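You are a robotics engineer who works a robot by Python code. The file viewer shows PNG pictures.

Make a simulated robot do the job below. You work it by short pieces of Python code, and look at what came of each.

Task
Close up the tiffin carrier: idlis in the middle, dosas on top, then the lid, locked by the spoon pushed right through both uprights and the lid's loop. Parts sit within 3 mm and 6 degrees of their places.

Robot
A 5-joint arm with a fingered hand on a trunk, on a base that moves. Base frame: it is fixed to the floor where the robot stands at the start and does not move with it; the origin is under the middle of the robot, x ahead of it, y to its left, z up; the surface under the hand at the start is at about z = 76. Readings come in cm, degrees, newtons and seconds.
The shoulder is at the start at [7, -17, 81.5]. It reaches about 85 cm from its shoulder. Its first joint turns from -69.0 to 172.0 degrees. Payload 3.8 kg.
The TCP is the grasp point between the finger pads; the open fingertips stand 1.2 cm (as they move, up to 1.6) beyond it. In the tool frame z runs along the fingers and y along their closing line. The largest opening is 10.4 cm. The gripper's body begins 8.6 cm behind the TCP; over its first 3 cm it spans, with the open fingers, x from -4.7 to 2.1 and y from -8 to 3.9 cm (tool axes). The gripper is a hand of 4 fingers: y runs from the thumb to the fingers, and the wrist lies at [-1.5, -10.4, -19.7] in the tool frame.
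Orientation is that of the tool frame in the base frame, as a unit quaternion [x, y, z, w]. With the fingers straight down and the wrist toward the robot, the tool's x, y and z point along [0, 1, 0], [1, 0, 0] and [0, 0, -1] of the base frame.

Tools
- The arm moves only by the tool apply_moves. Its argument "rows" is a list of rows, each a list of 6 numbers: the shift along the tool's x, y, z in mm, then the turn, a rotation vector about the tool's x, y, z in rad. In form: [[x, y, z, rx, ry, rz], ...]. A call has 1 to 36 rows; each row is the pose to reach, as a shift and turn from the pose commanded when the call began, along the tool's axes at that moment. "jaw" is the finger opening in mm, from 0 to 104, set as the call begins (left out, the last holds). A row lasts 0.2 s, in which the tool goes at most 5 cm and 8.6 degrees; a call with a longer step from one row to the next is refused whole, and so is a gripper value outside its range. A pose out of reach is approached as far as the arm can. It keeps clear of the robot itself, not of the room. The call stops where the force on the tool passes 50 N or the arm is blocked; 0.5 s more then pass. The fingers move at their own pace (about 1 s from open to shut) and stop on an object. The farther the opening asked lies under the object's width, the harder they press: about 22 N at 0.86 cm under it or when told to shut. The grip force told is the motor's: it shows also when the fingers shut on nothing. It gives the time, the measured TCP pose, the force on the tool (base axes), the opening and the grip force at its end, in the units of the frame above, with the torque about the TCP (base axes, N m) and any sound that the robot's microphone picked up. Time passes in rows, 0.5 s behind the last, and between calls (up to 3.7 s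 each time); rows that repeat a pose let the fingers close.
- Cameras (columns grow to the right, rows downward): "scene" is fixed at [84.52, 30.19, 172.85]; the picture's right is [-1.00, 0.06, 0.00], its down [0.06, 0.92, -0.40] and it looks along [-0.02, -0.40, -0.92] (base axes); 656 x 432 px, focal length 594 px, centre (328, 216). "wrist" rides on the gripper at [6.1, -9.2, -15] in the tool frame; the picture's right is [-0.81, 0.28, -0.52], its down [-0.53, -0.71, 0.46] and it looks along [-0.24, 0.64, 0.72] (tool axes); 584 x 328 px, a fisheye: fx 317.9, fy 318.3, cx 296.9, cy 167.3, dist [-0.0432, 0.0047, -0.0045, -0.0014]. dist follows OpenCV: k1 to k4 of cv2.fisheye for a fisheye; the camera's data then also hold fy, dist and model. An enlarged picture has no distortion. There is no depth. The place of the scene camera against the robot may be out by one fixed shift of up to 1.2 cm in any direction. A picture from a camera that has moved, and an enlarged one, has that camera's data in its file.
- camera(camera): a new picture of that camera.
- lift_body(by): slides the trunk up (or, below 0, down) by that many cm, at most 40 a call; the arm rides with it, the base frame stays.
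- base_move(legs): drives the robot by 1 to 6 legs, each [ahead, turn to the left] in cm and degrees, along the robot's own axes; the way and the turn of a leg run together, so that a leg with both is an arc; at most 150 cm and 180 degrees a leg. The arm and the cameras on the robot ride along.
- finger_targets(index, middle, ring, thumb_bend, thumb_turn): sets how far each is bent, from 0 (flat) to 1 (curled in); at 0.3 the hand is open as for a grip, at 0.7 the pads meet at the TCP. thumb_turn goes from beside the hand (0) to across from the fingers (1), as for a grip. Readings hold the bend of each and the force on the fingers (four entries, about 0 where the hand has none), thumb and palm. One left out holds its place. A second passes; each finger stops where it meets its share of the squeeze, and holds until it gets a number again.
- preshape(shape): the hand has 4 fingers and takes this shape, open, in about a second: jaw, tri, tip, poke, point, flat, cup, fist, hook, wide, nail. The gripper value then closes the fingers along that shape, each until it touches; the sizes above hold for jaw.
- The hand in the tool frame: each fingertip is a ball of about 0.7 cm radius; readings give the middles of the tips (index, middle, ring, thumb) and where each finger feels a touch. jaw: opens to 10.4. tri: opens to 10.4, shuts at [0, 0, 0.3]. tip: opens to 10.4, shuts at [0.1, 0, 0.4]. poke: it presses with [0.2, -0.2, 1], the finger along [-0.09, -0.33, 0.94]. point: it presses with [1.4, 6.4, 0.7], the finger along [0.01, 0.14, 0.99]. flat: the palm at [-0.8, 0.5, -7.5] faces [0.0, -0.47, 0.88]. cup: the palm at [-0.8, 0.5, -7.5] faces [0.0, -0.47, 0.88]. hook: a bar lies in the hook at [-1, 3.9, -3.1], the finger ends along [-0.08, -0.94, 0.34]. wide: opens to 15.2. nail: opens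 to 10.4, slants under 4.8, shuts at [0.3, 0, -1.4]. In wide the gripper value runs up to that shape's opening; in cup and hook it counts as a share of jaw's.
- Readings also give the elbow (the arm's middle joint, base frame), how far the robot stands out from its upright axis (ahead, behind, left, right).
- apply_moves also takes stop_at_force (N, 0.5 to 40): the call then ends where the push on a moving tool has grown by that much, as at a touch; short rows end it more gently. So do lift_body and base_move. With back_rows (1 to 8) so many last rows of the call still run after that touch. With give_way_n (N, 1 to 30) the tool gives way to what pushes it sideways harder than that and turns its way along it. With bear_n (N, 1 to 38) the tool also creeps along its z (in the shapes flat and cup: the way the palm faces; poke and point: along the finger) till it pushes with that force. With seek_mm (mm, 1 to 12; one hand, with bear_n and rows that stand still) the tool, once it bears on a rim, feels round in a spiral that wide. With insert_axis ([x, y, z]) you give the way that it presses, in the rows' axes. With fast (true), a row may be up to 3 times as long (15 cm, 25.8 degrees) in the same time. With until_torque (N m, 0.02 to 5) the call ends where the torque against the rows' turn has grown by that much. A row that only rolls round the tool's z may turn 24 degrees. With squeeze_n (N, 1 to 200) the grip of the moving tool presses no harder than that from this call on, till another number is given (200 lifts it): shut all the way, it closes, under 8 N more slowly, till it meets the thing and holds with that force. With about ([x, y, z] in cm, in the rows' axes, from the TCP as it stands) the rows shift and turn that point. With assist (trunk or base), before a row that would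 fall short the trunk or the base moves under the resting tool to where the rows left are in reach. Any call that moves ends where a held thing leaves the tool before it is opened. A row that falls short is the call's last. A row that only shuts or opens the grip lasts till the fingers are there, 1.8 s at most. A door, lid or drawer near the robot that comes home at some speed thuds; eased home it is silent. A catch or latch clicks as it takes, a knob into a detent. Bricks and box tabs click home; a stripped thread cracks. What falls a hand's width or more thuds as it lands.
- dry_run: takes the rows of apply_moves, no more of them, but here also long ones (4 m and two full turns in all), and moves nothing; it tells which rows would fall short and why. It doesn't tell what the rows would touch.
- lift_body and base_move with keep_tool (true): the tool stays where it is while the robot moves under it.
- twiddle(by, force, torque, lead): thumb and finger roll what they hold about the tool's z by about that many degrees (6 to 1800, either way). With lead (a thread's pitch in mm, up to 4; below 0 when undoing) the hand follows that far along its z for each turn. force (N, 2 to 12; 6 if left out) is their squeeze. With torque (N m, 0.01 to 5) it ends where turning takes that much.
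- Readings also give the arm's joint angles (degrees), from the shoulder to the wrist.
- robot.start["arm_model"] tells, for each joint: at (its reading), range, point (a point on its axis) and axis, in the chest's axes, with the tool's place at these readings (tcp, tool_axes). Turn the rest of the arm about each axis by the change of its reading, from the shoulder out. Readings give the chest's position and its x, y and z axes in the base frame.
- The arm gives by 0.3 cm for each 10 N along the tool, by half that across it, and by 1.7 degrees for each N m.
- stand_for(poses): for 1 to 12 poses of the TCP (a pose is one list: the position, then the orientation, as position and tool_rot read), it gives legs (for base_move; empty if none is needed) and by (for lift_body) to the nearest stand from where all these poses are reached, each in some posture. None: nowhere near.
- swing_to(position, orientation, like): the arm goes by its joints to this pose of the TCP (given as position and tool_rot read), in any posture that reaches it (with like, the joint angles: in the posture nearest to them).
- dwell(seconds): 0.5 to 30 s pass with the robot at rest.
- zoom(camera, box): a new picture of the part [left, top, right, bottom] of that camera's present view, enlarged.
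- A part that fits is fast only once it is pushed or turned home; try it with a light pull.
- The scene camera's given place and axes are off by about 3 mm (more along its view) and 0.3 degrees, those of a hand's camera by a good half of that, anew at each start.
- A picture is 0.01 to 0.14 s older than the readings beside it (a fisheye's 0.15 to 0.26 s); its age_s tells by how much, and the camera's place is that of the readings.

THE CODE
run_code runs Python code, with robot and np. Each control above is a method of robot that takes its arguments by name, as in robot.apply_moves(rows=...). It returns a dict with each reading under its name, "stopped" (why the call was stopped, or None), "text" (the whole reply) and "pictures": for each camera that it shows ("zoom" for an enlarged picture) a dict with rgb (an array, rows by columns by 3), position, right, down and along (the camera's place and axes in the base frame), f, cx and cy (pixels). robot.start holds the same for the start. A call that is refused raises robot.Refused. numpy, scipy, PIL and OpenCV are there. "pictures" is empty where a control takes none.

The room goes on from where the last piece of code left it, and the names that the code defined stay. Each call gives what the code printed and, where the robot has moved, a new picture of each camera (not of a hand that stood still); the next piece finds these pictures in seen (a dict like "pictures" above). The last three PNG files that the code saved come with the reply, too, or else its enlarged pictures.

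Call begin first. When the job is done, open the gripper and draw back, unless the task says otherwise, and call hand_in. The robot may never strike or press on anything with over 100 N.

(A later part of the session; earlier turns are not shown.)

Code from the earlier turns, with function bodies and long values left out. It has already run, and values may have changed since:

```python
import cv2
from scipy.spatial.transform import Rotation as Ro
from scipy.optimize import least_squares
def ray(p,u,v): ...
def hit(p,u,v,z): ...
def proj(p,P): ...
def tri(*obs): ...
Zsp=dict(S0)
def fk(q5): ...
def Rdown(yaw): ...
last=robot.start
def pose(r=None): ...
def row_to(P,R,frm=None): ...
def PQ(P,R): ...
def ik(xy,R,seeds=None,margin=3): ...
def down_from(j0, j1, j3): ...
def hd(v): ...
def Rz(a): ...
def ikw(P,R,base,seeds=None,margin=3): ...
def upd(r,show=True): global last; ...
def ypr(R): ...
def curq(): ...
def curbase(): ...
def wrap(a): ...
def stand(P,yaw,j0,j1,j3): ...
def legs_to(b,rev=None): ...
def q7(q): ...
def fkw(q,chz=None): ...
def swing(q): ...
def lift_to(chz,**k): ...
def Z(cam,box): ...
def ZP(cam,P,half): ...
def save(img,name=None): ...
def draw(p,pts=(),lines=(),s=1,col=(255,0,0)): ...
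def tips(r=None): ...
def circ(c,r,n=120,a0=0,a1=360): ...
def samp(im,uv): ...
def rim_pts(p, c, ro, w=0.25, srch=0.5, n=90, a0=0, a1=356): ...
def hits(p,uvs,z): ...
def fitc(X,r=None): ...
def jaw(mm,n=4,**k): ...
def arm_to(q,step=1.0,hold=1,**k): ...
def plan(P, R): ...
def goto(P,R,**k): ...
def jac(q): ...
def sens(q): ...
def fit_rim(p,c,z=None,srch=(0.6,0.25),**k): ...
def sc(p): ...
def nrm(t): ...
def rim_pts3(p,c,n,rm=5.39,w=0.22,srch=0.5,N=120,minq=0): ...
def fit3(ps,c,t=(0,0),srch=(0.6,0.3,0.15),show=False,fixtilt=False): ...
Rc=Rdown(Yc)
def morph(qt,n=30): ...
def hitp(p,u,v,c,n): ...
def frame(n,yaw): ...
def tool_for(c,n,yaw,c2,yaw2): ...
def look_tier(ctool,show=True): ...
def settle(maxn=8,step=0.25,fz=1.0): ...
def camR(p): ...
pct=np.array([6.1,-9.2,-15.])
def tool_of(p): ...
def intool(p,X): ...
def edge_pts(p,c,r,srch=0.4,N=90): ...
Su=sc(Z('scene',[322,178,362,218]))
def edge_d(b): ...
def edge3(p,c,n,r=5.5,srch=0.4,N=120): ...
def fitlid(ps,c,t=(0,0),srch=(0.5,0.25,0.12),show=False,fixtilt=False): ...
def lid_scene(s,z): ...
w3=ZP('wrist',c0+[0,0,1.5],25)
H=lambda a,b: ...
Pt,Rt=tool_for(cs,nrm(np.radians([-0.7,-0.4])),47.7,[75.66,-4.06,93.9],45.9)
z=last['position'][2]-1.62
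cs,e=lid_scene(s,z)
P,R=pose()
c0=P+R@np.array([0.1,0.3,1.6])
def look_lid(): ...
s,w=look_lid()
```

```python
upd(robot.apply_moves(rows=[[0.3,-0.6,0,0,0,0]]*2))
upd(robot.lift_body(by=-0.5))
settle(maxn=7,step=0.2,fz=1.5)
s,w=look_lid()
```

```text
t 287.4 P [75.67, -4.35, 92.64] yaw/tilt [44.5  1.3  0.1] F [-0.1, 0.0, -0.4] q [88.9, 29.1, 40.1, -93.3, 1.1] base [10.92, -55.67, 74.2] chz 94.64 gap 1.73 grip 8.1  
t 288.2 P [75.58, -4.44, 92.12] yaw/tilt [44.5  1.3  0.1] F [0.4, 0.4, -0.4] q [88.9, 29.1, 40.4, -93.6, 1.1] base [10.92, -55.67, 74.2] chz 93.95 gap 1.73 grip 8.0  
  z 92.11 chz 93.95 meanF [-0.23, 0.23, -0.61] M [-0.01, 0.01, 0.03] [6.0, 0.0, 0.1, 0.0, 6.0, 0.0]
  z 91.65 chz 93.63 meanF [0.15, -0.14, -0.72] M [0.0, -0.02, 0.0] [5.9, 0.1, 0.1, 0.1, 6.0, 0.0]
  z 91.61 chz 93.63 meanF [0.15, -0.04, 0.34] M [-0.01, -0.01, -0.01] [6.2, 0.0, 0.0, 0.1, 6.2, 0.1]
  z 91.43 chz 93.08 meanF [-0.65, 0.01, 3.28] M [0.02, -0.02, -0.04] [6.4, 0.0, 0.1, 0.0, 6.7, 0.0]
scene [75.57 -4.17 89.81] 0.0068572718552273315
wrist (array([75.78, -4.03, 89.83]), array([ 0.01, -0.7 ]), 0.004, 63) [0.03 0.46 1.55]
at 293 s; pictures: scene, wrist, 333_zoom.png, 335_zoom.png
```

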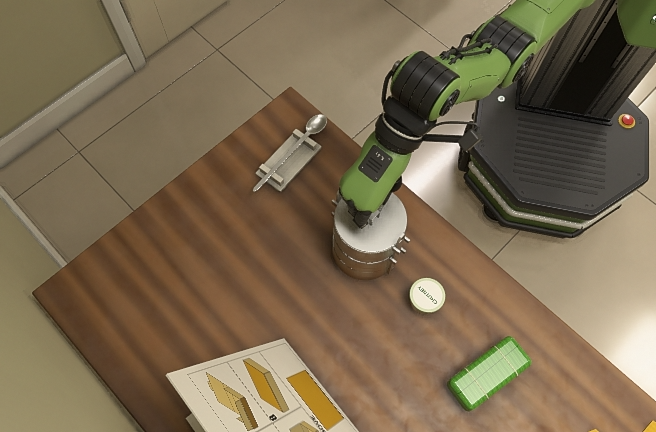

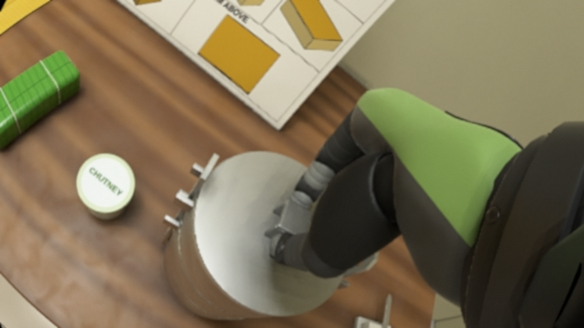

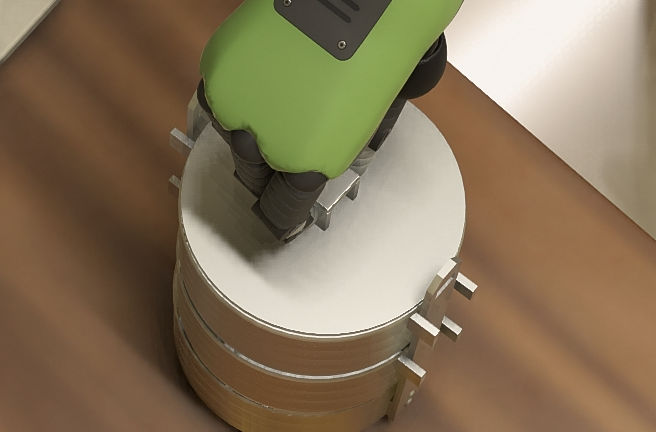

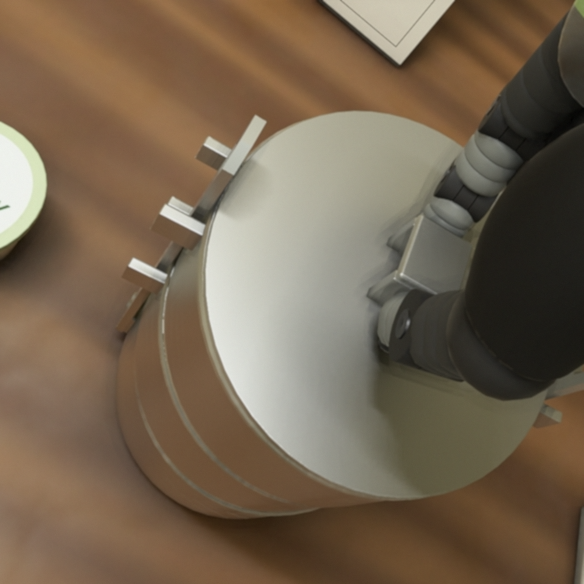

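```python
jaw(40,6)
r=upd(robot.lift_body(by=4,stop_at_force=3))
Wk1=ZP('wrist',[75.7,-4,90.5],115)
upd(robot.lift_body(by=7))
Wk2=ZP('wrist',[75.7,-4,90.5],85)
upd(robot.lift_body(by=19))
Sk=sc(Z('scene',[322,176,422,276]))
print(lid_scene(Sk,89.82),fitlid([Wk1],[75.7,-4,89.8]),fitlid([Wk2],[75.7,-4,89.8]))
save(Wk1['rgb']);save(Wk2['rgb']);save(cv2.resize(Sk['rgb'],None,fx=2,fy=2,interpolation=cv2.INTER_CUBIC)[:,280:1060])
```

```text
t 295.7 P [75.76, -4.53, 91.42] yaw/tilt [44.5  0.8  0.2] F [0.3, -0.2, 3.5] q [89.0, 29.1, 40.5, -93.5, 1.0] base [10.92, -55.67, 74.2] chz 93.08 gap 4.32 grip 0.1  
   tips [[0.03, 2.82, 0.45], [-0.77, -0.38, -4.64], [-2.47, -0.64, -5.6], [0.01, -2.82, 0.31]] ff [2.7, 0.1, 0.0, 0.1, 0.0, 0.1] bend [0.54, 0.93, 0.95, 0.54, 1.0]
t 298.7 P [75.77, -4.41, 95.24] yaw/tilt [44.5  1.1  0.3] F [0.5, -0.5, 0.2] q [89.3, 29.1, 39.9, -93.4, 1.0] base [10.92, -55.67, 74.2] chz 96.88 gap 4.18 grip 0.0  
t 300.1 P [75.82, -4.46, 102.12] yaw/tilt [44.5  1.2  0.2] F [-0.1, 0.1, 0.6] q [89.1, 29.1, 40.2, -93.5, 1.0] base [10.92, -55.67, 74.2] chz 104.04 gap 4.18 grip 0.0  
t 302.7 P [75.65, -4.32, 121.25] yaw/tilt [44.5  1.1  0.2] F [0.1, 0.0, -0.7] q [89.0, 29.1, 40.2, -93.4, 1.0] base [10.92, -55.67, 74.2] chz 122.93 gap 4.18 grip 0.0  
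(array([75.57, -4.17, 89.82]), np.float64(0.006216070197673673)) (array([75.81, -4.13, 89.92]), array([ 0.14, -0.05]), 0.005, 85) (array([75.73, -4.08, 89.57]), array([ 0.19, -0.14]), 0.006, 100)
at 303 s; pictures: scene, wrist, v028.png, v029.png, v030.png
```

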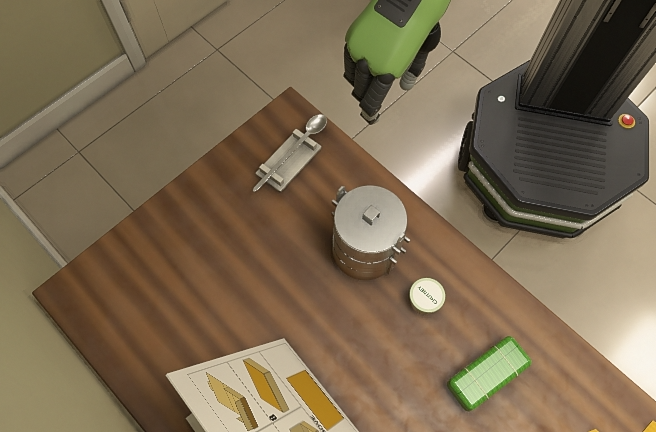

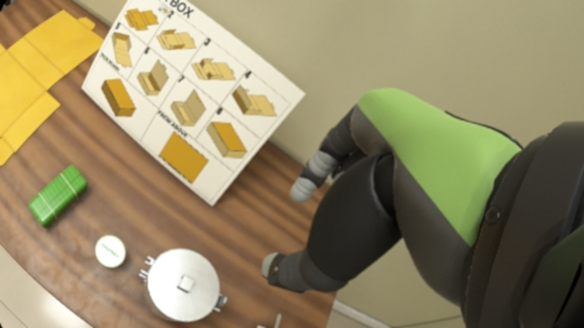

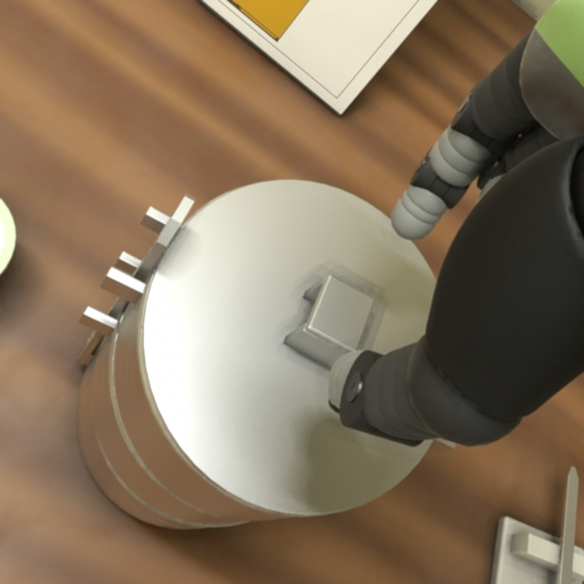

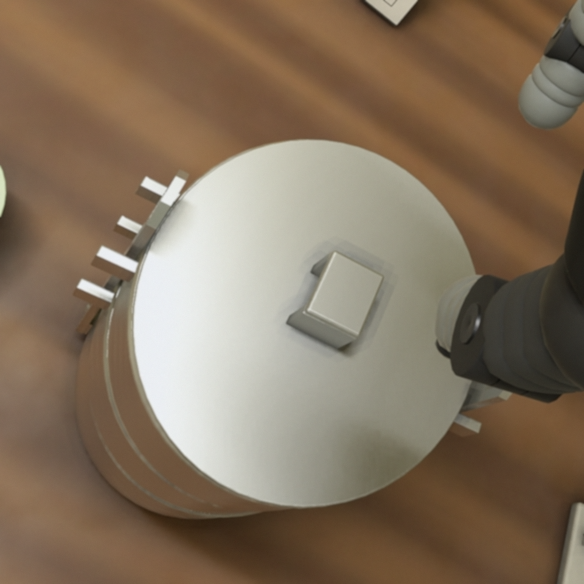

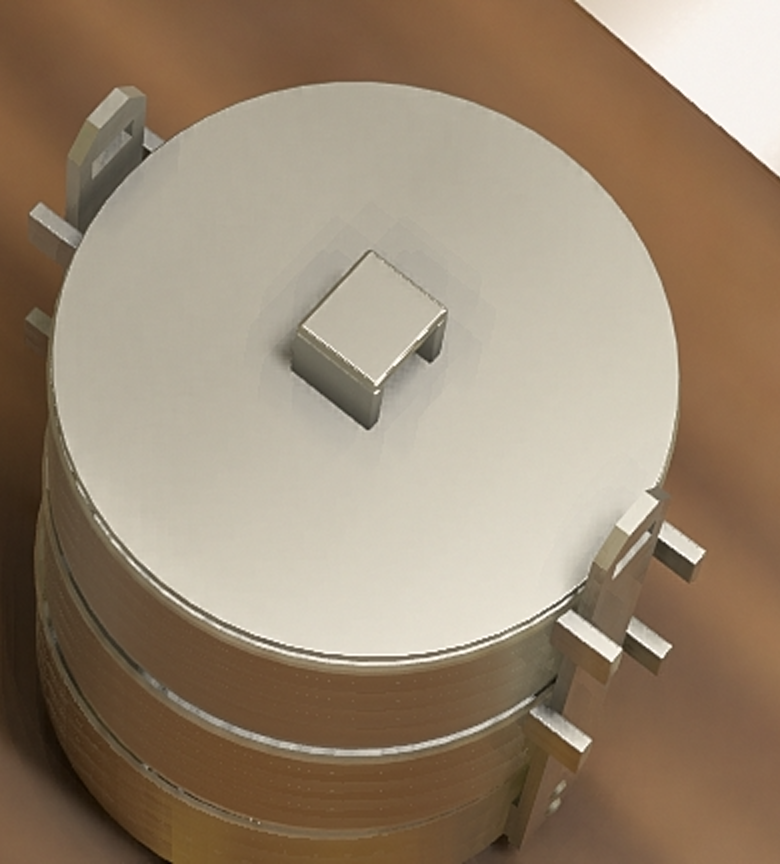

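```python
Ax=np.array([75.75,-4.0,0])
Rv=Rc@Ro.from_rotvec(np.radians([0,0,0])).as_matrix()
for yw in (46,42,38,50):
    Rv=Rdown(yw);Pv=Ax+[0,0,116]-Rv@pct;print(yw,Pv,ikw(Pv,Rv,curbase(),[curq()]))
Rv=Rdown(46)@Ro.from_rotvec(np.radians([15,0,0])).as_matrix();Pv=Ax+[0,0,116]-Rv@pct;print(Rv[:,2],Pv,ikw(Pv,Rv,curbase(),[curq()]))
Rv=Rdown(46)@Ro.from_rotvec(np.radians([-15,0,0])).as_matrix();Pv=Ax+[0,0,116]-Rv@pct;print(Rv[:,2],Pv,ikw(Pv,Rv,curbase(),[curq()]))
```

```text
46 [ 86.53  -1.62 101.  ] []
42 [ 86.67  -2.38 101.  ] []
38 [ 86.76  -3.14 101.  ] []
50 [ 86.34  -0.87 101.  ] []
[-0.18 -0.19 -0.97] [83.61 -4.64 99.13] []
[ 0.18  0.19 -0.97] [ 89.01   0.95 103.89] []
at 303 s; pictures: none, as the robot has not moved
```

```python
P,R=pose();cam=P+R@pct;b=curbase();rel=Rz(b[2]).T@(cam-[b[0],b[1],0])
def f(x):
    h=b[2]+x[0];return (np.array([b[0],b[1],0])+Rz(h)@(rel+[x[1],0,0]))[:2]-Ax[:2]
x=least_squares(f,[-5,10]).x;print(x)
upd(robot.base_move(legs=[[0,float(x[0])],[float(x[1]),0]]))
upd(robot.lift_body(by=-15))
Wv=Z('wrist',[30,290,200,328]);print(Wv['position'])
```

```text
[-7.88 11.04]
t 304.4 P [86.52, -3.11, 120.98] yaw/tilt [36.4  1.1  0.1] F [0.3, 0.5, 0.5] q [88.8, 29.1, 40.8, -93.7, 1.3] base [15.03, -45.74, 66.6] chz 122.88 gap 4.19 grip 0.0  
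t 306.6 P [86.41, -3.6, 106.37] yaw/tilt [36.4  0.9  0. ] F [0.0, 0.4, 0.3] q [88.4, 29.1, 41.2, -93.8, 1.5] base [15.02, -45.75, 66.6] chz 108.26 gap 4.19 grip 0.0  
[ 75.69  -3.76 121.42]
at 307 s; pictures: scene, wrist, 349_zoom.png
```

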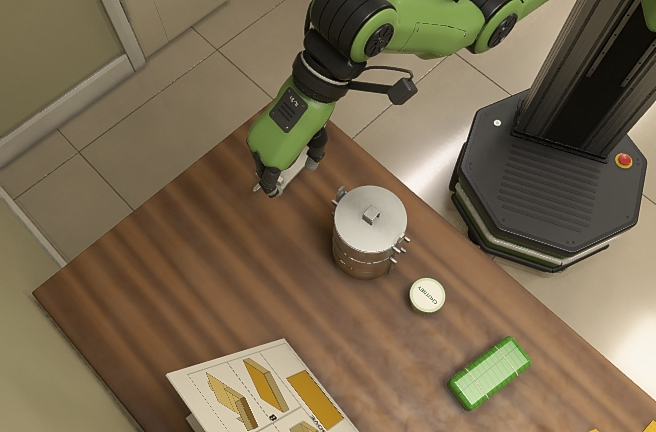

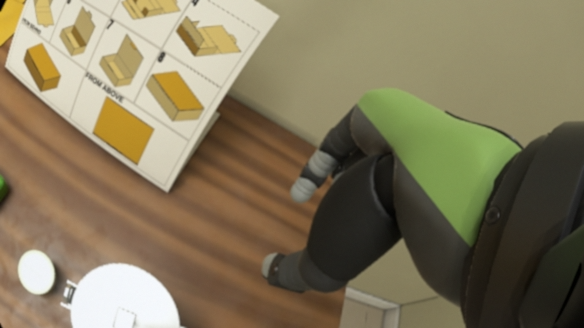

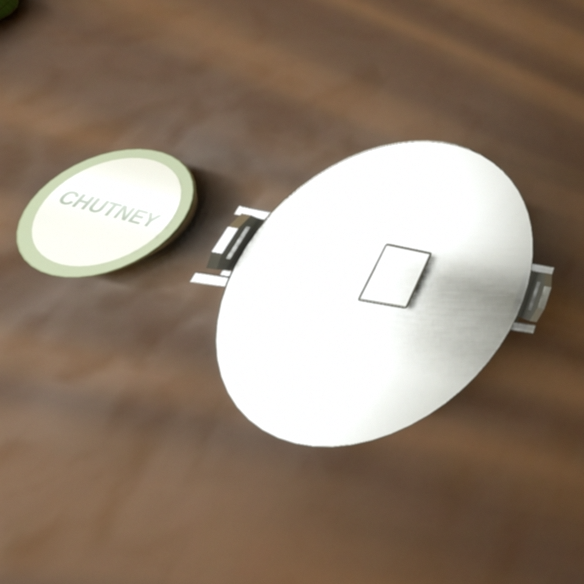

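```python
Wv=Z('wrist',[62,300,188,328])
def ortho(p,c,ex,ey,hx,hy,ppc):
    xs=np.arange(-hx,hx,1/ppc);ys=np.arange(-hy,hy,1/ppc)
    X,Y=np.meshgrid(xs,ys);P=np.array(c)+X[...,None]*np.array(ex)+Y[...,None]*np.array(ey)
    uv=proj(p,P.reshape(-1,3)).reshape(*X.shape,2).astype(np.float32)-.5
    im=cv2.remap(p['rgb'],uv[...,0],uv[...,1],cv2.INTER_CUBIC)
    return im
def grid(im,hx,hy,ppc,step=1):
    im=im.copy()
    for x in np.arange(-int(hx),hx,step):
        u=int(round((x+hx)*ppc));im[::6,min(u,im.shape[1]-1)]=(255,0,0) if abs(x)<1e-6 else (0,160,255)
    for y in np.arange(-int(hy),hy,step):
        v=int(round((y+hy)*ppc));im[min(v,im.shape[0]-1),::6]=(255,0,0) if abs(y)<1e-6 else (0,160,255)
    return im
R8=Rdown(45.7);ex=-R8[:,0];ey=-R8[:,1]
o=fitlid([Wv],[75.7,-4,89.82],fixtilt=True);print(o)
c=hit(Wv,*proj(Wv,o[0])[0],89.82);print(c)
ims=[grid(ortho(Wv,[c[0],c[1],z],ex,ey,7.5,2,80),7.5,2,80) for z in (92.7,91.8,89.15)]
save(np.vstack(ims))
```

```text
(array([75.85, -3.95, 89.94]), array([-0., -0.]), 0.005, 121)
[75.85 -3.96 89.82]
at 307 s; pictures: v031.png
```

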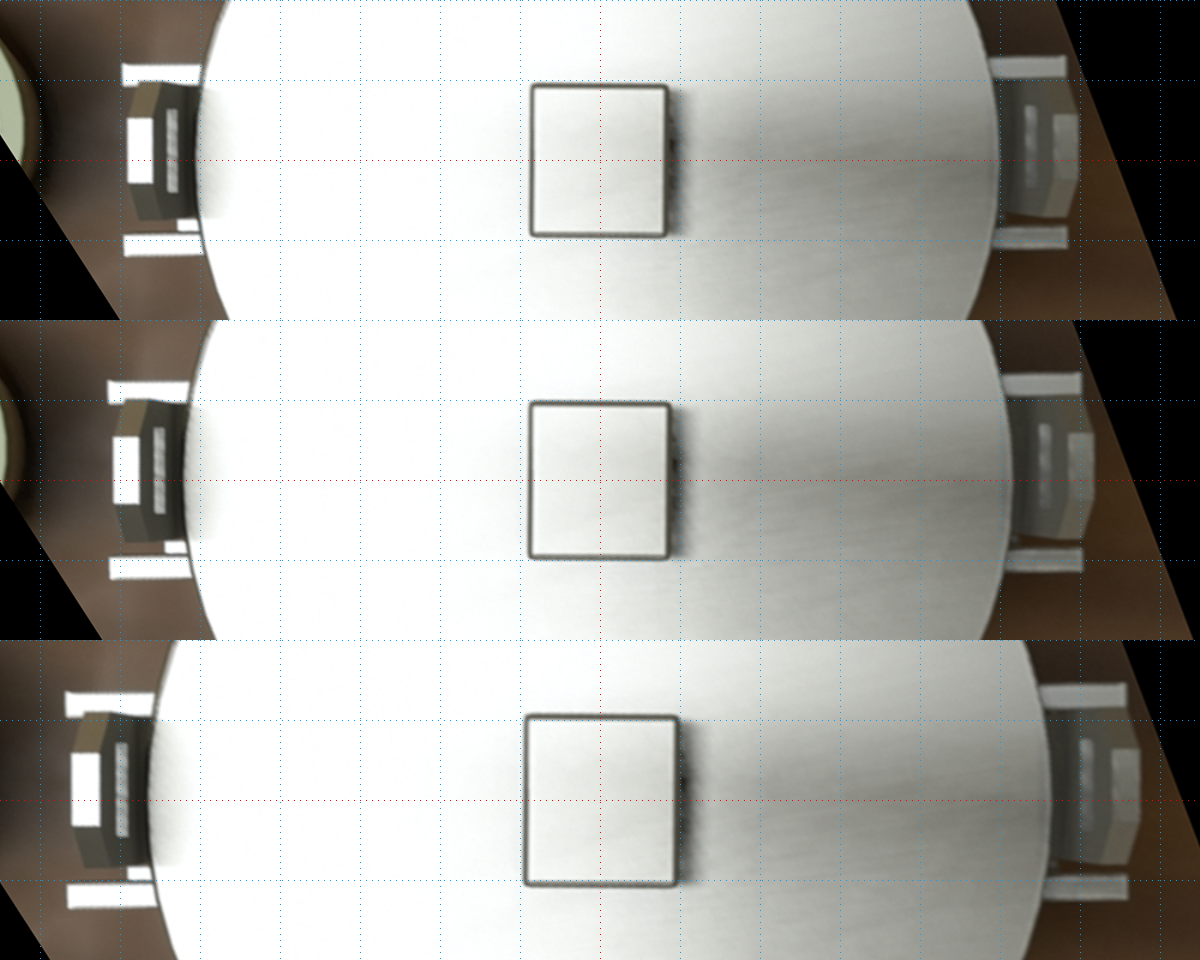

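```python
Sp=sc(Z('scene',[245,108,335,198]))
tipP=hit(sc(Zsp),185,358,77.9);neck=hit(sc(Zsp),400,130,77.9);print(tipP,neck,hd(tipP-neck),np.linalg.norm(tipP-neck))
Ys=hd(tipP-neck)-90
for c in [(40,45,25),(35,42,25),(35,42,35),(30,42,25),(30,40,30),(25,38,30)]:
    try:
        b,cz,q=stand(neck+0.25*(tipP-neck),Ys,*c);print(c,np.round(b,1),round(cz),np.round(edge_d(b),1),np.array(sens(q)),np.round(q))
    except Exception as e: print(c,'none')
```

```text
[ 94.6  -15.64  77.9 ] [ 84.32 -26.96  77.9 ] 47.73229646072647 15.287767507859803
(40, 45, 25) [  3.9 -12.5  49.3] 123 [-45.2  87.7] [-1.96 -1.35  0.46] [ 40.  45.  25. -57.  64.]
(35, 42, 25) [ 6.9 -8.4 45.5] 128 [-40.3  86.2] [-1.45 -0.98  0.36] [ 35.  42.  25. -51.  66.]
(35, 42, 35) [  5.8 -11.4  45.5] 124 [-43.1  86.2] [-2.02 -0.84  0.56] [ 35.  42.  35. -61.  66.]
(30, 42, 25) [  7.9 -15.3  52.7] 131 [-44.1  83.1] [-1.3  -0.72  0.29] [ 30.  42.  25. -51.  74.]
(30, 40, 30) [ 9.1 -7.  43.3] 130 [-37.8  84.7] [-1.32 -0.63  0.37] [ 30.  40.  30. -51.  68.]
(25, 38, 30) [13.  -1.9 39.2] 134 [-31.4  83.3] [-1.02 -0.42  0.33] [ 25.  38.  30. -45.  68.]
at 307 s; pictures: 352_zoom.png
```

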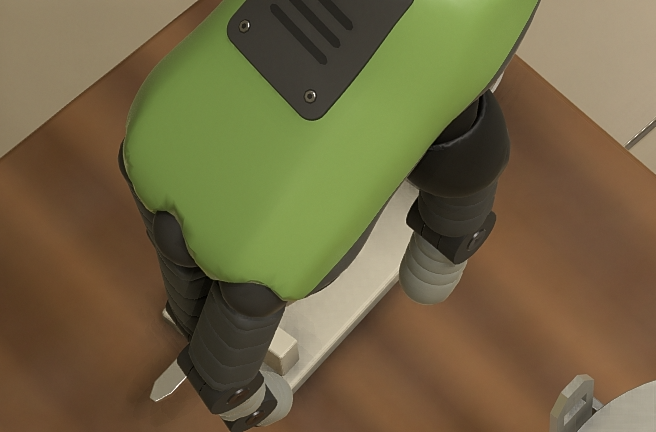

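```python
upd(robot.base_move(legs=[[-6,0],[0,-21]]))
mid=(tipP+neck)/2-[1.5,1.5,0]
Wp1=ZP('wrist',mid,95)
upd(robot.lift_body(by=-14))
Wp2=ZP('wrist',mid,125)
print(Wp1['position'],Wp2['position'])
```

```text
t 308.8 P [94.47, -37.24, 106.3] yaw/tilt [15.4  1.  -0. ] F [-0.1, -0.7, 0.3] q [88.5, 29.1, 41.1, -93.8, 1.5] base [13.0, -51.4, 45.4] chz 108.2 gap 4.19 grip 0.0  
t 310.9 P [94.48, -37.3, 92.48] yaw/tilt [15.4  1.  -0. ] F [0.9, -0.2, -0.5] q [88.4, 29.1, 41.3, -93.8, 1.5] base [13.0, -51.4, 45.5] chz 94.35 gap 4.19 grip 0.2  
[ 84.19 -33.71 121.36] [ 84.13 -33.76 107.48]
at 311 s; pictures: scene, wrist, 355_zoom.png, 358_zoom.png
```

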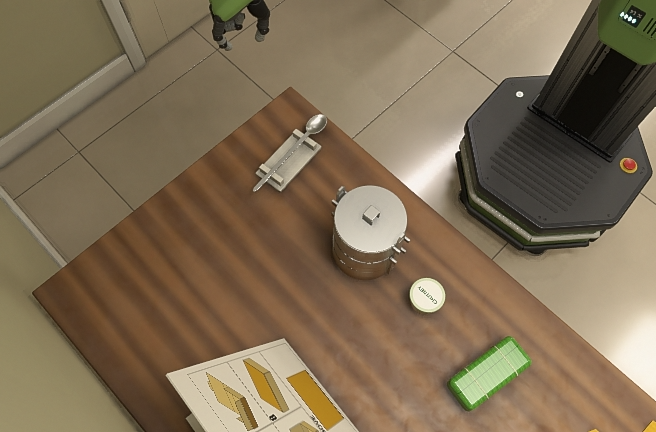

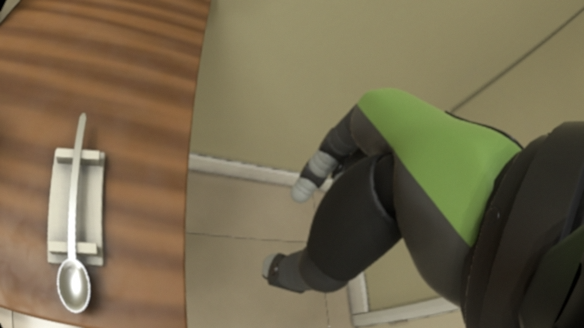

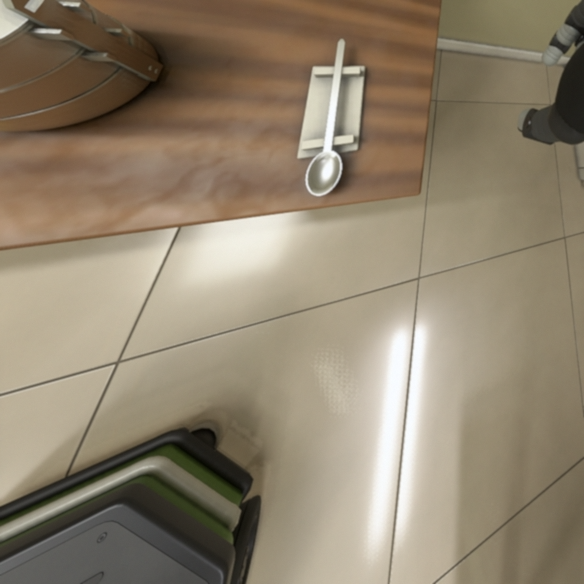

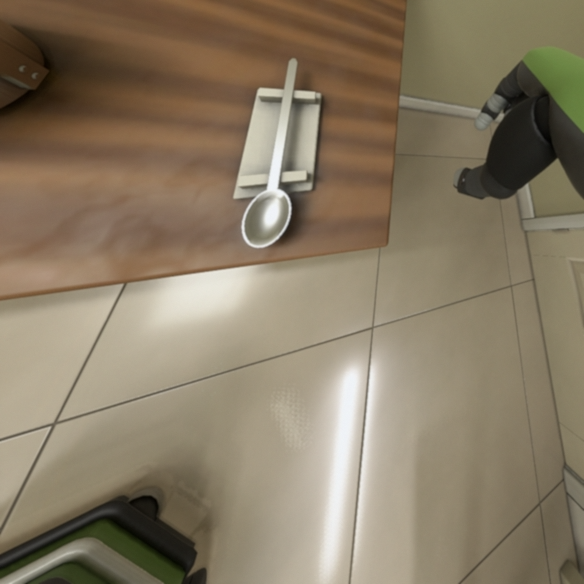

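```python
Wp3=Z('wrist',[30,108,130,208]);Wp4=Z('wrist',[25,215,125,315])
Sp=sc(Z('scene',[245,108,335,198]))
save(Wp3['rgb']);save(Wp4['rgb']);save(cv2.resize(Sp['rgb'],None,fx=2,fy=2,interpolation=cv2.INTER_CUBIC)[:,220:1100])
```

```text
at 311 s; pictures: v032.png, v033.png, v034.png
```

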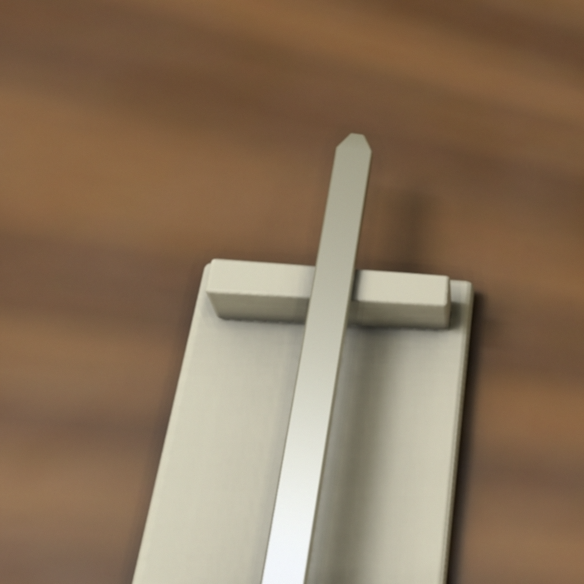

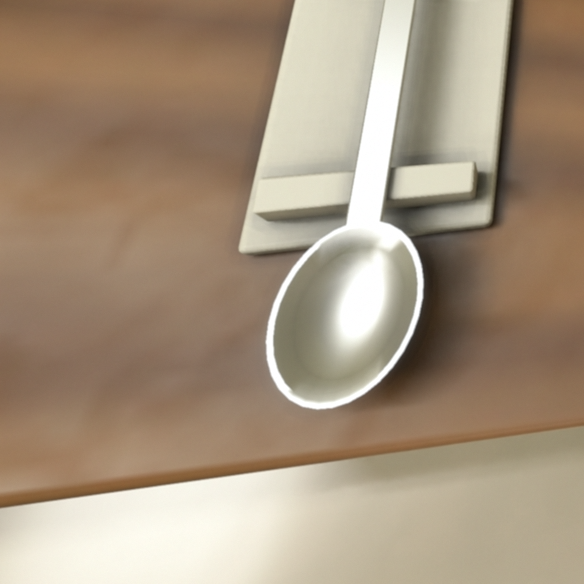

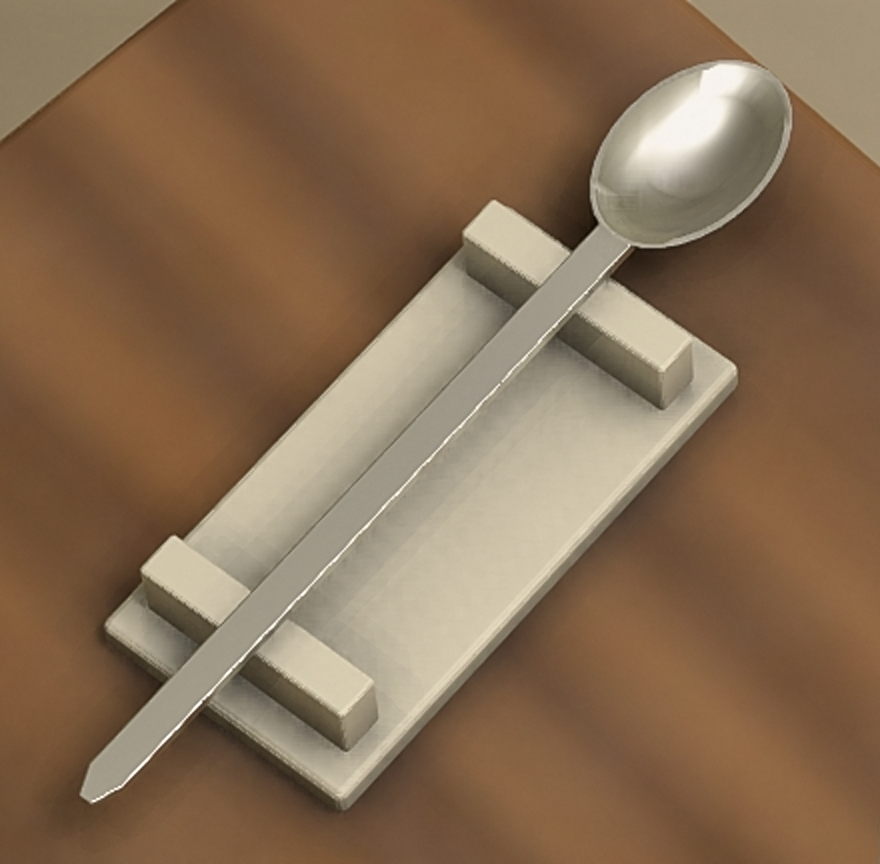

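```python
def S2(u,v): return (Sp,(u+220)/2,v/2)
F=dict(tip=tri((Wp3,356,133),S2(85,798)),shL=tri((Wp3,335,149),S2(127,783)),shR=tri((Wp3,372,152),S2(91,762)),
 neckL=tri((Wp4,347,225),S2(632,243)),neckR=tri((Wp4,379,222),S2(598,224)),
 bar1_Lfar=tri((Wp4,258,180),S2(662,371)),bar1_Lnear=tri((Wp4,254,212),S2(692,341)),bar1_Rfar=tri((Wp4,476,162),S2(462,233)),
 bar2_Lfar=tri((Wp3,212,259),S2(342,715)),bar2_Lnear=tri((Wp3,207,290),S2(375,682)),bar2_Rfar=tri((Wp3,449,276),S2(141,570)),
 bar2_Lnear_foot=tri((Wp3,219,318),S2(378,717)),tray_Lnear=tri((Wp4,239,250),S2(736,369)))
ax=F['tip'][0]-(F['neckL'][0]+F['neckR'][0])/2;print(ax,np.linalg.norm(ax),hd(ax));ax/=np.linalg.norm(ax);lat=np.cross([0,0,1],ax)
for k,(X,e) in F.items(): print(k,X,e,'from tip',round((F['tip'][0]-X)@ax,2),'lat',round((X-F['tip'][0])@lat,2))
Ssl=sc(Z('scene',[328,180,354,206]))
nU=R8[:,0]
top=hit(Su,327,115,92.7)
for q in [(307,141),(346,102),(298,181),(349,128),(298,204),(349,149)]:
    X=hitp(Su,*q,hit(Su,346,102,92.7),nU);print(q,X,R8.T@(X-[75.73,-3.97,92.7]))
```

```text
[10.31 11.47  0.12] 15.418576132913005 48.05215550153486
tip [ 94.65 -15.45  78.36] [0.07, 0.07] from tip 0.0 lat 0.0
shL [ 93.88 -15.69  78.4 ] [0.09, 0.09] from tip 0.69 lat 0.4
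shR [ 94.54 -16.18  78.37] [0.09, 0.09] from tip 0.61 lat -0.41
neckL [ 84.05 -26.68  78.25] [0.11, 0.11] from tip 15.43 lat 0.37
neckR [ 84.63 -27.16  78.22] [0.06, 0.06] from tip 15.41 lat -0.37
bar1_Lfar [ 83.57 -24.02  77.9 ] [0.06, 0.06] from tip 13.78 lat 2.51
bar1_Lnear [ 82.98 -24.71  77.79] [0.09, 0.09] from tip 14.68 lat 2.49
bar1_Rfar [ 87.3  -27.37  77.84] [0.1, 0.1] from tip 13.78 lat -2.5
bar2_Lfar [ 89.91 -17.02  78.03] [0.08, 0.08] from tip 4.34 lat 2.48
bar2_Lnear [ 89.3  -17.69  77.98] [0.11, 0.11] from tip 5.24 lat 2.47
bar2_Rfar [ 93.6  -20.32  78.02] [0.1, 0.1] from tip 4.32 lat -2.48
bar2_Lnear_foot [ 89.32 -17.72  76.46] [0.07, 0.07] from tip 5.26 lat 2.45
tray_Lnear [ 82.13 -24.93  76.23] [0.07, 0.07] from tip 15.44 lat 2.97
(307, 141) [80.07 -7.57 92.78] [-5.62  0.45 -0.08]
(346, 102) [79.48 -8.18 92.7 ] [-5.62 -0.39  0.  ]
(298, 181) [80.19 -7.46 91.75] [-5.62  0.62  0.95]
(349, 128) [79.41 -8.25 91.71] [-5.62 -0.49  0.99]
(298, 204) [80.17 -7.47 90.96] [-5.62  0.6   1.74]
(349, 149) [79.39 -8.27 90.99] [-5.62 -0.52  1.71]
at 311 s; pictures: 363_zoom.png
```

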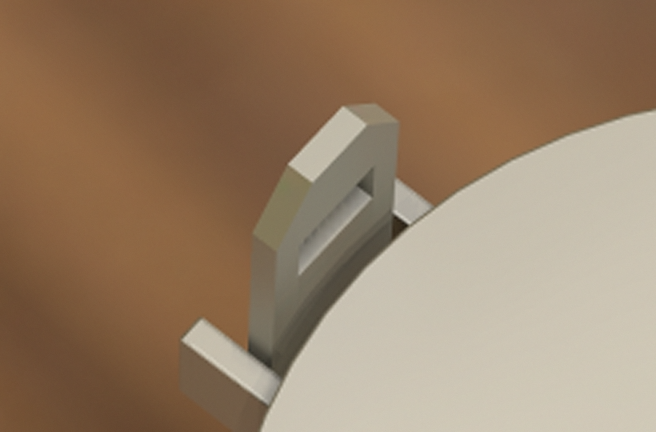

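```python
TIP=np.array([94.67,-15.45,78.12]);Hs=48.0;axs=np.array([np.cos(np.radians(Hs)),np.sin(np.radians(Hs)),0])
G=TIP-12.8*axs;Ys=Hs-90;Rs=Rdown(Ys);print(G,Rs[:,0])
bs,cz,qs=stand([G[0],G[1],78.45],Ys,36,43,27);print(bs,cz,qs,edge_d(bs),sens(qs))
lift_to(146)
lg=legs_to(bs,False);print(lg)
upd(robot.base_move(legs=lg[:1]))
lg=legs_to(bs,False);upd(robot.base_move(legs=lg[1:2]))
upd(robot.base_move(legs=[[0,float(bs[2]-curbase()[2])]]))
s=ikw([G[0],G[1],98],Rs,curbase(),[qs]);print(s)
```

```text
[ 86.11 -24.96  78.12] [0.67 0.74 0.  ]
(np.float64(4.792608253027737), np.float64(-12.794026276601546), np.float64(48.158116197387486)) 126.23670555045105 [ 36.    43.    27.   -55.08  66.5 ] (np.float64(-44.77542332802714), np.float64(86.72517869407103)) (np.float64(-1.6860829404928834), np.float64(-1.018007626270626), np.float64(0.41837555752860556))
t 316.0 P [94.46, -37.19, 132.21] yaw/tilt [15.4  0.9  0. ] F [0.3, -1.2, -0.3] q [88.7, 29.1, 41.1, -93.8, 1.4] base [13.0, -51.4, 45.5] chz 133.91 gap 4.19 grip 0.1  
t 317.9 P [94.4, -37.18, 144.35] yaw/tilt [15.4  1.  -0. ] F [-1.2, -0.2, 0.2] q [88.4, 29.0, 41.1, -93.7, 1.5] base [13.0, -51.4, 45.5] chz 146.14 gap 4.19 grip 0.0  
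[[0, 56.206692980197744], [39.24824483860862, 0], [0, -53.73328972933963]]
t 321.0 P [46.77, 24.29, 144.55] yaw/tilt [71.5  1.1  0.2] F [-0.4, 0.5, -0.3] q [88.4, 29.1, 41.2, -93.8, 1.5] base [12.7, -51.49, 101.8] chz 146.14 gap 4.19 grip 0.1  
t 323.6 P [38.61, 62.38, 144.57] yaw/tilt [71.6  1.   0.2] F [0.3, -0.2, -0.2] q [88.4, 29.1, 41.2, -93.8, 1.5] base [4.89, -12.94, 102.1] chz 146.29 gap 4.19 grip 0.0  
t 326.6 P [86.11, 3.28, 144.39] yaw/tilt [16.8  1.   0.2] F [0.9, 0.0, 0.0] q [88.6, 29.1, 40.9, -93.6, 1.4] base [4.83, -12.89, 47.5] chz 146.31 gap 4.19 grip 0.1  
[(array([ 35.26,  42.45,  31.38, -58.33,  66.35]), np.float64(144.9063280520788))]
at 327 s; pictures: scene, wrist
```

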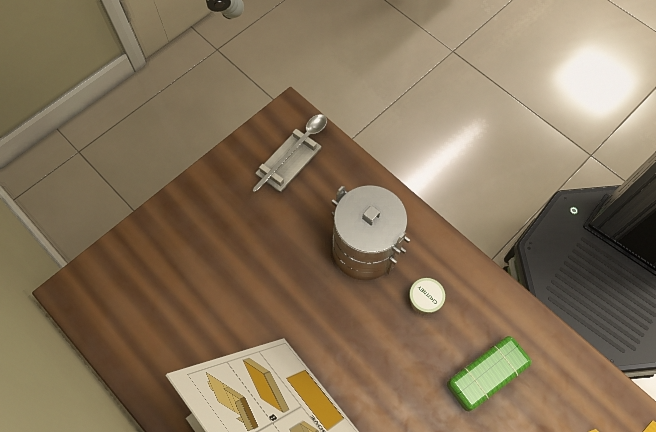

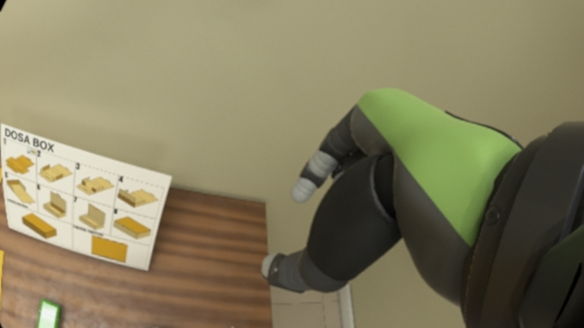

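```python
def arm_pts(q,chz,b=None):
    b=b or curbase();P,R,pts=fk(q);Rb=Rz(b[2]);o=np.array([b[0],b[1],chz])
    W=[Rb@p+o for p in pts[1:]];Pw=Rb@P+o;Rw=Rb@R
    return W,Pw,Rw
def segd(X,A,B):
    t=np.clip((X-A)@(B-A)/((B-A)@(B-A)),0,1);return np.linalg.norm(X-A-t*(B-A))
q=s[0][0];W,Pw,Rw=arm_pts(q,s[0][1]-(98-78.45))
obst=[np.array([79.87,-8.03,92.7]),np.array([71.6,.1,92.7])]+list(circ([75.7,-4,89.8],5.5,24))
print('shoulder,elbow,wrist',W)
for n,A,B in [('upper',W[0],W[1]),('fore',W[1],W[2]),('wrist',W[2],W[3]),('hand',W[3],Pw+Rw@[-1,0,-6]),('cam',Pw+Rw@pct,Pw+Rw@(pct+[.6,-1.6,-1.8]))]:
    print(n,round(min(segd(X,A,B) for X in obst),1))
morph(q,24)
goto([G[0],G[1],90],Rs)
```

```text
shoulder,elbow,wrist [array([ 22.07, -19.37, 125.37]), array([ 50.34, -22.6 , 106.63]), array([ 77.34, -19.09,  98.18]), array([ 79.8 , -21.31,  93.78])]
upper 30.9
fore 12.6
wrist 12.6
hand 12.9
cam 6.0
every row is in reach
t 332.0 P [86.1, -24.84, 99.23] yaw/tilt [-42.1   0.1   0.2] F [-0.7, 0.6, -0.5] q [35.5, 42.4, 30.9, -58.0, 66.2] base [4.83, -12.89, 47.5] chz 146.31 gap 4.19 grip 0.1  
  goto dq [-0.13  0.1   0.18 -0.13  0.09] dtrunk -9.29
t 332.6 P [86.16, -24.85, 99.33] yaw/tilt [-42.1   0.    0. ] F [-1.2, -0.6, 0.1] q [35.2, 42.4, 31.6, -58.5, 66.4] base [4.83, -12.89, 47.5] chz 146.31 gap 4.19 grip 0.0  
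t 334.2 P [86.11, -24.97, 90.11] yaw/tilt [-42.1   0.    0. ] F [0.0, 0.0, -0.6] q [35.3, 42.5, 31.3, -58.3, 66.4] base [4.83, -12.89, 47.5] chz 137.06 gap 4.19 grip 0.1
at 334 s; pictures: scene, wrist
```

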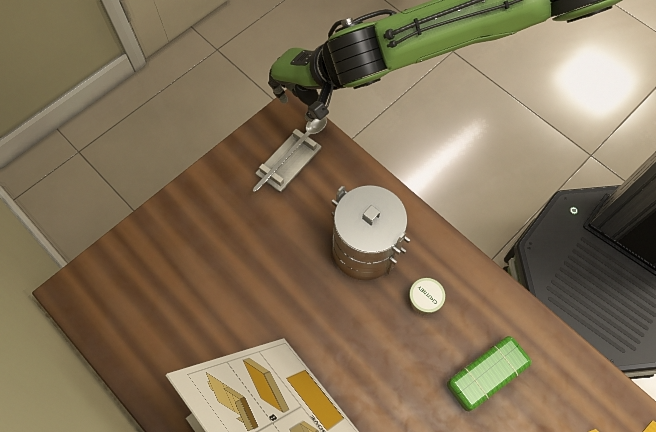

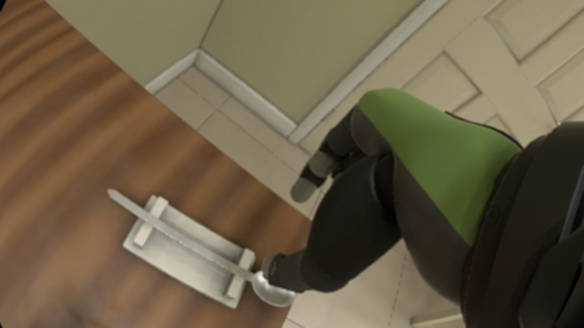

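```python
def spoon_lines(tip,ax,up=np.array([0,0,1.]),dz=0.16):
    lat=np.cross(up,ax);lat/=np.linalg.norm(lat);u=np.cross(ax,lat)
    pts=[(15.4,.4),(.65,.4),(0,.13),(0,-.13),(.65,-.4),(15.4,-.4)]
    return np.array([tip-a*ax+b*lat+dz*u for a,b in pts])
lats=np.cross([0,0,1],axs)
bar=np.array([TIP-a*axs+b*lats+[0,0,-0.2] for a,b in [(13.8,2.5),(14.7,2.5),(14.7,-2.5),(13.8,-2.5),(13.8,2.5)]])
Wq1=ZP('wrist',TIP-8*axs,100)
jaw(26,4)
upd(robot.lift_body(by=81.5-last['position'][2],stop_at_force=4))
Wq2=ZP('wrist',G+0.5*axs,60);Wq3=ZP('wrist',TIP-2*axs,45)
s=sc(ZP('scene',G,45))
SL=spoon_lines(TIP,axs)
save(np.hstack([draw(Wq1,lines=[SL,bar]),draw(Wq3,lines=[SL,bar])]));save(draw(Wq2,lines=[SL,bar],pts=tips()));save(draw(s,lines=[SL,bar],pts=tips()))
```

```text
t 336.0 P [86.05, -24.98, 90.09] yaw/tilt [-42.1   0.1   0. ] F [0.0, 0.0, -0.7] q [35.3, 42.4, 31.1, -58.2, 66.3] base [4.83, -12.89, 47.5] chz 137.12 gap 2.23 grip 0.1  
   tips [[0.02, 1.94, 0.43], [-0.81, -0.37, -4.76], [-2.47, -0.64, -5.6], [-0.03, -1.97, 0.33]] ff [0.0, 0.0, 0.0, 0.0, 0.0, 0.0] bend [0.59, 0.93, 0.95, 0.61, 1.0]
t 341.8 P [86.02, -24.89, 81.47] yaw/tilt [-42.1   0.1   0. ] F [0.7, 0.4, -0.5] q [35.4, 42.4, 31.0, -58.1, 66.3] base [4.83, -12.89, 47.5] chz 128.53 gap 2.31 grip 0.1
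at 342 s; pictures: scene, wrist, v035.png, v036.png, v037.png
```

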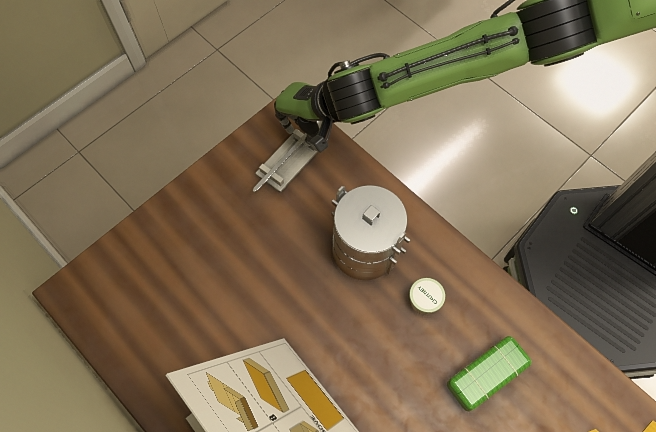

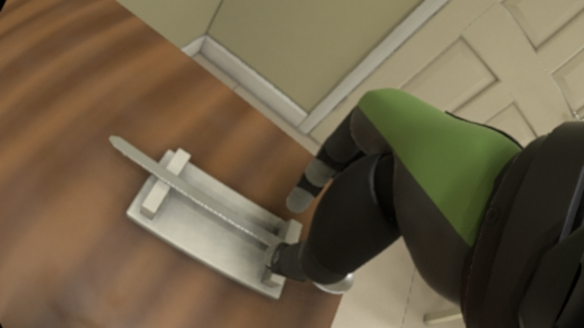

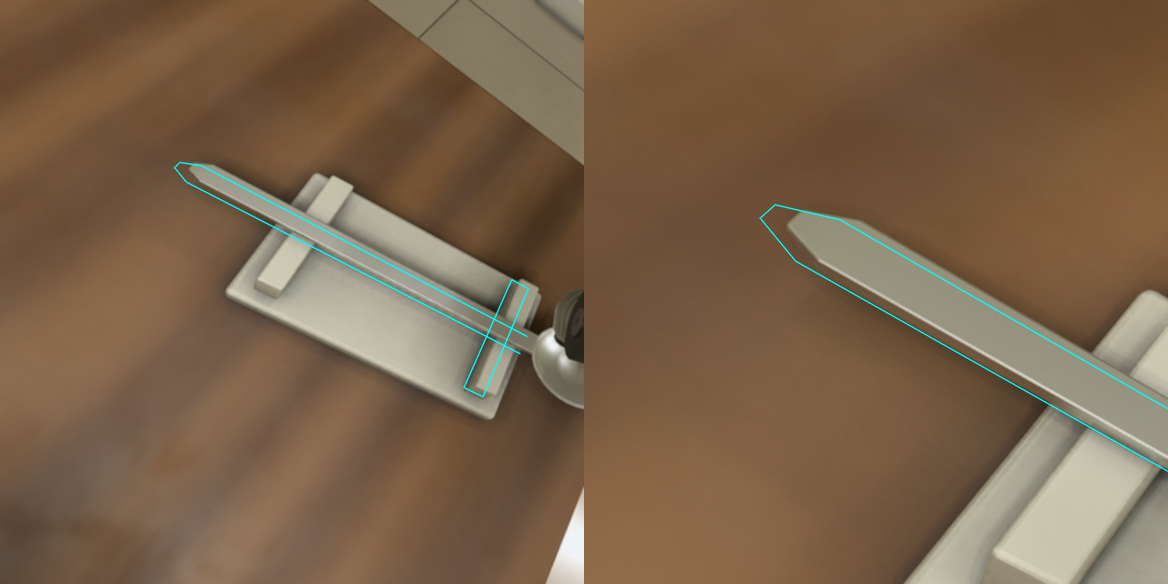

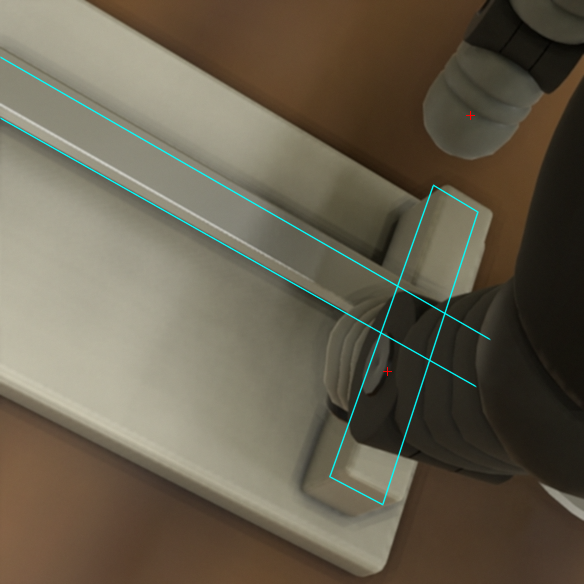

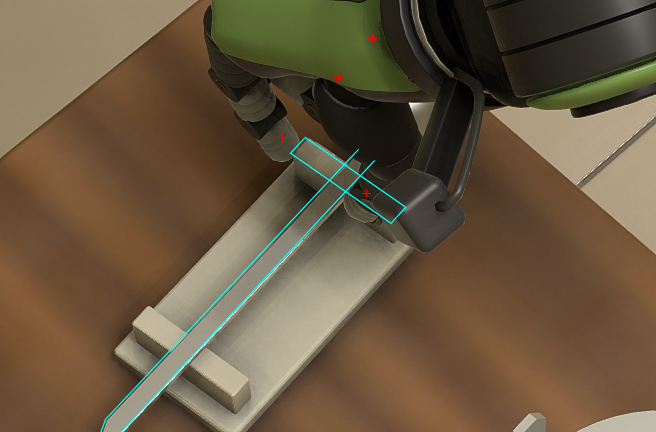

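```python
BIAS=np.array([-0.10,0.22,0.28])
def it(p,u,v,z): return intool(p,hit(p,u,v,z))-BIAS
print('tip',it(Wq3,793-584,219,78.28),'shoulders',it(Wq3,862-584,221,78.28),it(Wq3,821-584,261,78.28))
print('edges',it(Wq2,0,48,78.28),it(Wq2,0,104,78.28),it(Wq2,340,245,78.28),it(Wq2,340,300,78.28))
print('bar top',it(Wq2,445,184,77.95),it(Wq2,492,212,77.95),it(Wq2,345,474,77.95))
print('tri tip',tri((Wq3,793-584,219),(Wq1,192,166)))
print(tool_of(Wq2)[0],last['position'])
```

```text
tip [12.63 -0.02  2.8 ] shoulders [12.05  0.44  2.8 ] [12.04 -0.33  2.8 ]
edges [6.07 0.42 2.78] [ 5.66 -0.32  2.78] [0.33 0.41 2.77] [ 0.02 -0.36  2.77]
bar top [-1.08  2.52  3.09] [-2.03  2.52  3.09] [-1.09 -2.48  3.1 ]
tri tip (array([ 94.65, -15.81,  78.1 ]), [0.1, 0.1])
[ 86.01 -24.89  81.33] [86.02, -24.89, 81.47]
at 342 s; pictures: none, as the robot has not moved
```

```python
upd(robot.apply_moves(rows=[[-1.2,0.2,0,0,0,0]]*2))
r=upd(robot.lift_body(by=-2.65,stop_at_force=3))
w=ZP('wrist',G+0.5*axs,50);save(draw(w,pts=tips()))
if not r['stopped']:
    jaw(16,3)
    jaw(0,10,squeeze_n=5);print(last.get('touch'),last.get('mean force'))
    w=ZP('wrist',G+0.5*axs,50);save(draw(w,pts=tips()))
    s=sc(ZP('scene',G+4*axs,55));save(draw(s,lines=[SL]))
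```

```text
t 343.1 P [86.09, -25.11, 81.48] yaw/tilt [-42.1   0.1   0. ] F [0.5, -0.5, -0.3] q [35.4, 42.5, 30.8, -57.9, 66.3] base [4.83, -12.89, 47.5] chz 128.53 gap 2.31 grip 0.1  
t 345.5 P [86.13, -25.04, 78.82] yaw/tilt [-42.1   0.   -0.1] F [0.2, -0.7, -1.1] q [35.1, 42.5, 31.6, -58.5, 66.4] base [4.83, -12.89, 47.5] chz 125.68 gap 2.31 grip 0.1  
t 346.9 P [86.12, -25.08, 78.8] yaw/tilt [-42.1   0.   -0.1] F [-0.3, 0.5, -0.4] q [35.1, 42.6, 31.5, -58.6, 66.4] base [4.83, -12.89, 47.5] chz 125.68 gap 1.54 grip 0.2  
   tips [[-0.03, 1.44, 0.38], [-0.81, -0.37, -4.76], [-2.43, -0.68, -5.55], [0.01, -1.7, 0.3]] ff [0.0, 0.1, 0.1, 0.0, 0.1, 0.0] bend [0.64, 0.93, 0.95, 0.64, 1.0]
t 349.7 P [86.12, -25.08, 78.79] yaw/tilt [-42.1   0.   -0.1] F [-0.7, -0.6, -0.2] q [35.1, 42.6, 31.5, -58.5, 66.4] base [4.83, -12.89, 47.5] chz 125.68 gap 0.37 grip 5.1  
   tips [[0.12, 0.9, 0.42], [-0.81, -0.3, -5.72], [-2.52, -0.39, -6.38], [0.01, -0.87, 0.3]] ff [4.5, 0.0, 0.0, 0.0, 4.5, 0.0] bend [0.67, 1.0, 1.0, 0.69, 1.0]
[[0.02, 0.5, 0.41], None, None, [-0.04, -0.31, 0.31]] [0.19, -0.04, 0.05]
at 350 s; pictures: scene, wrist, v038.png, v039.png, v040.png
```

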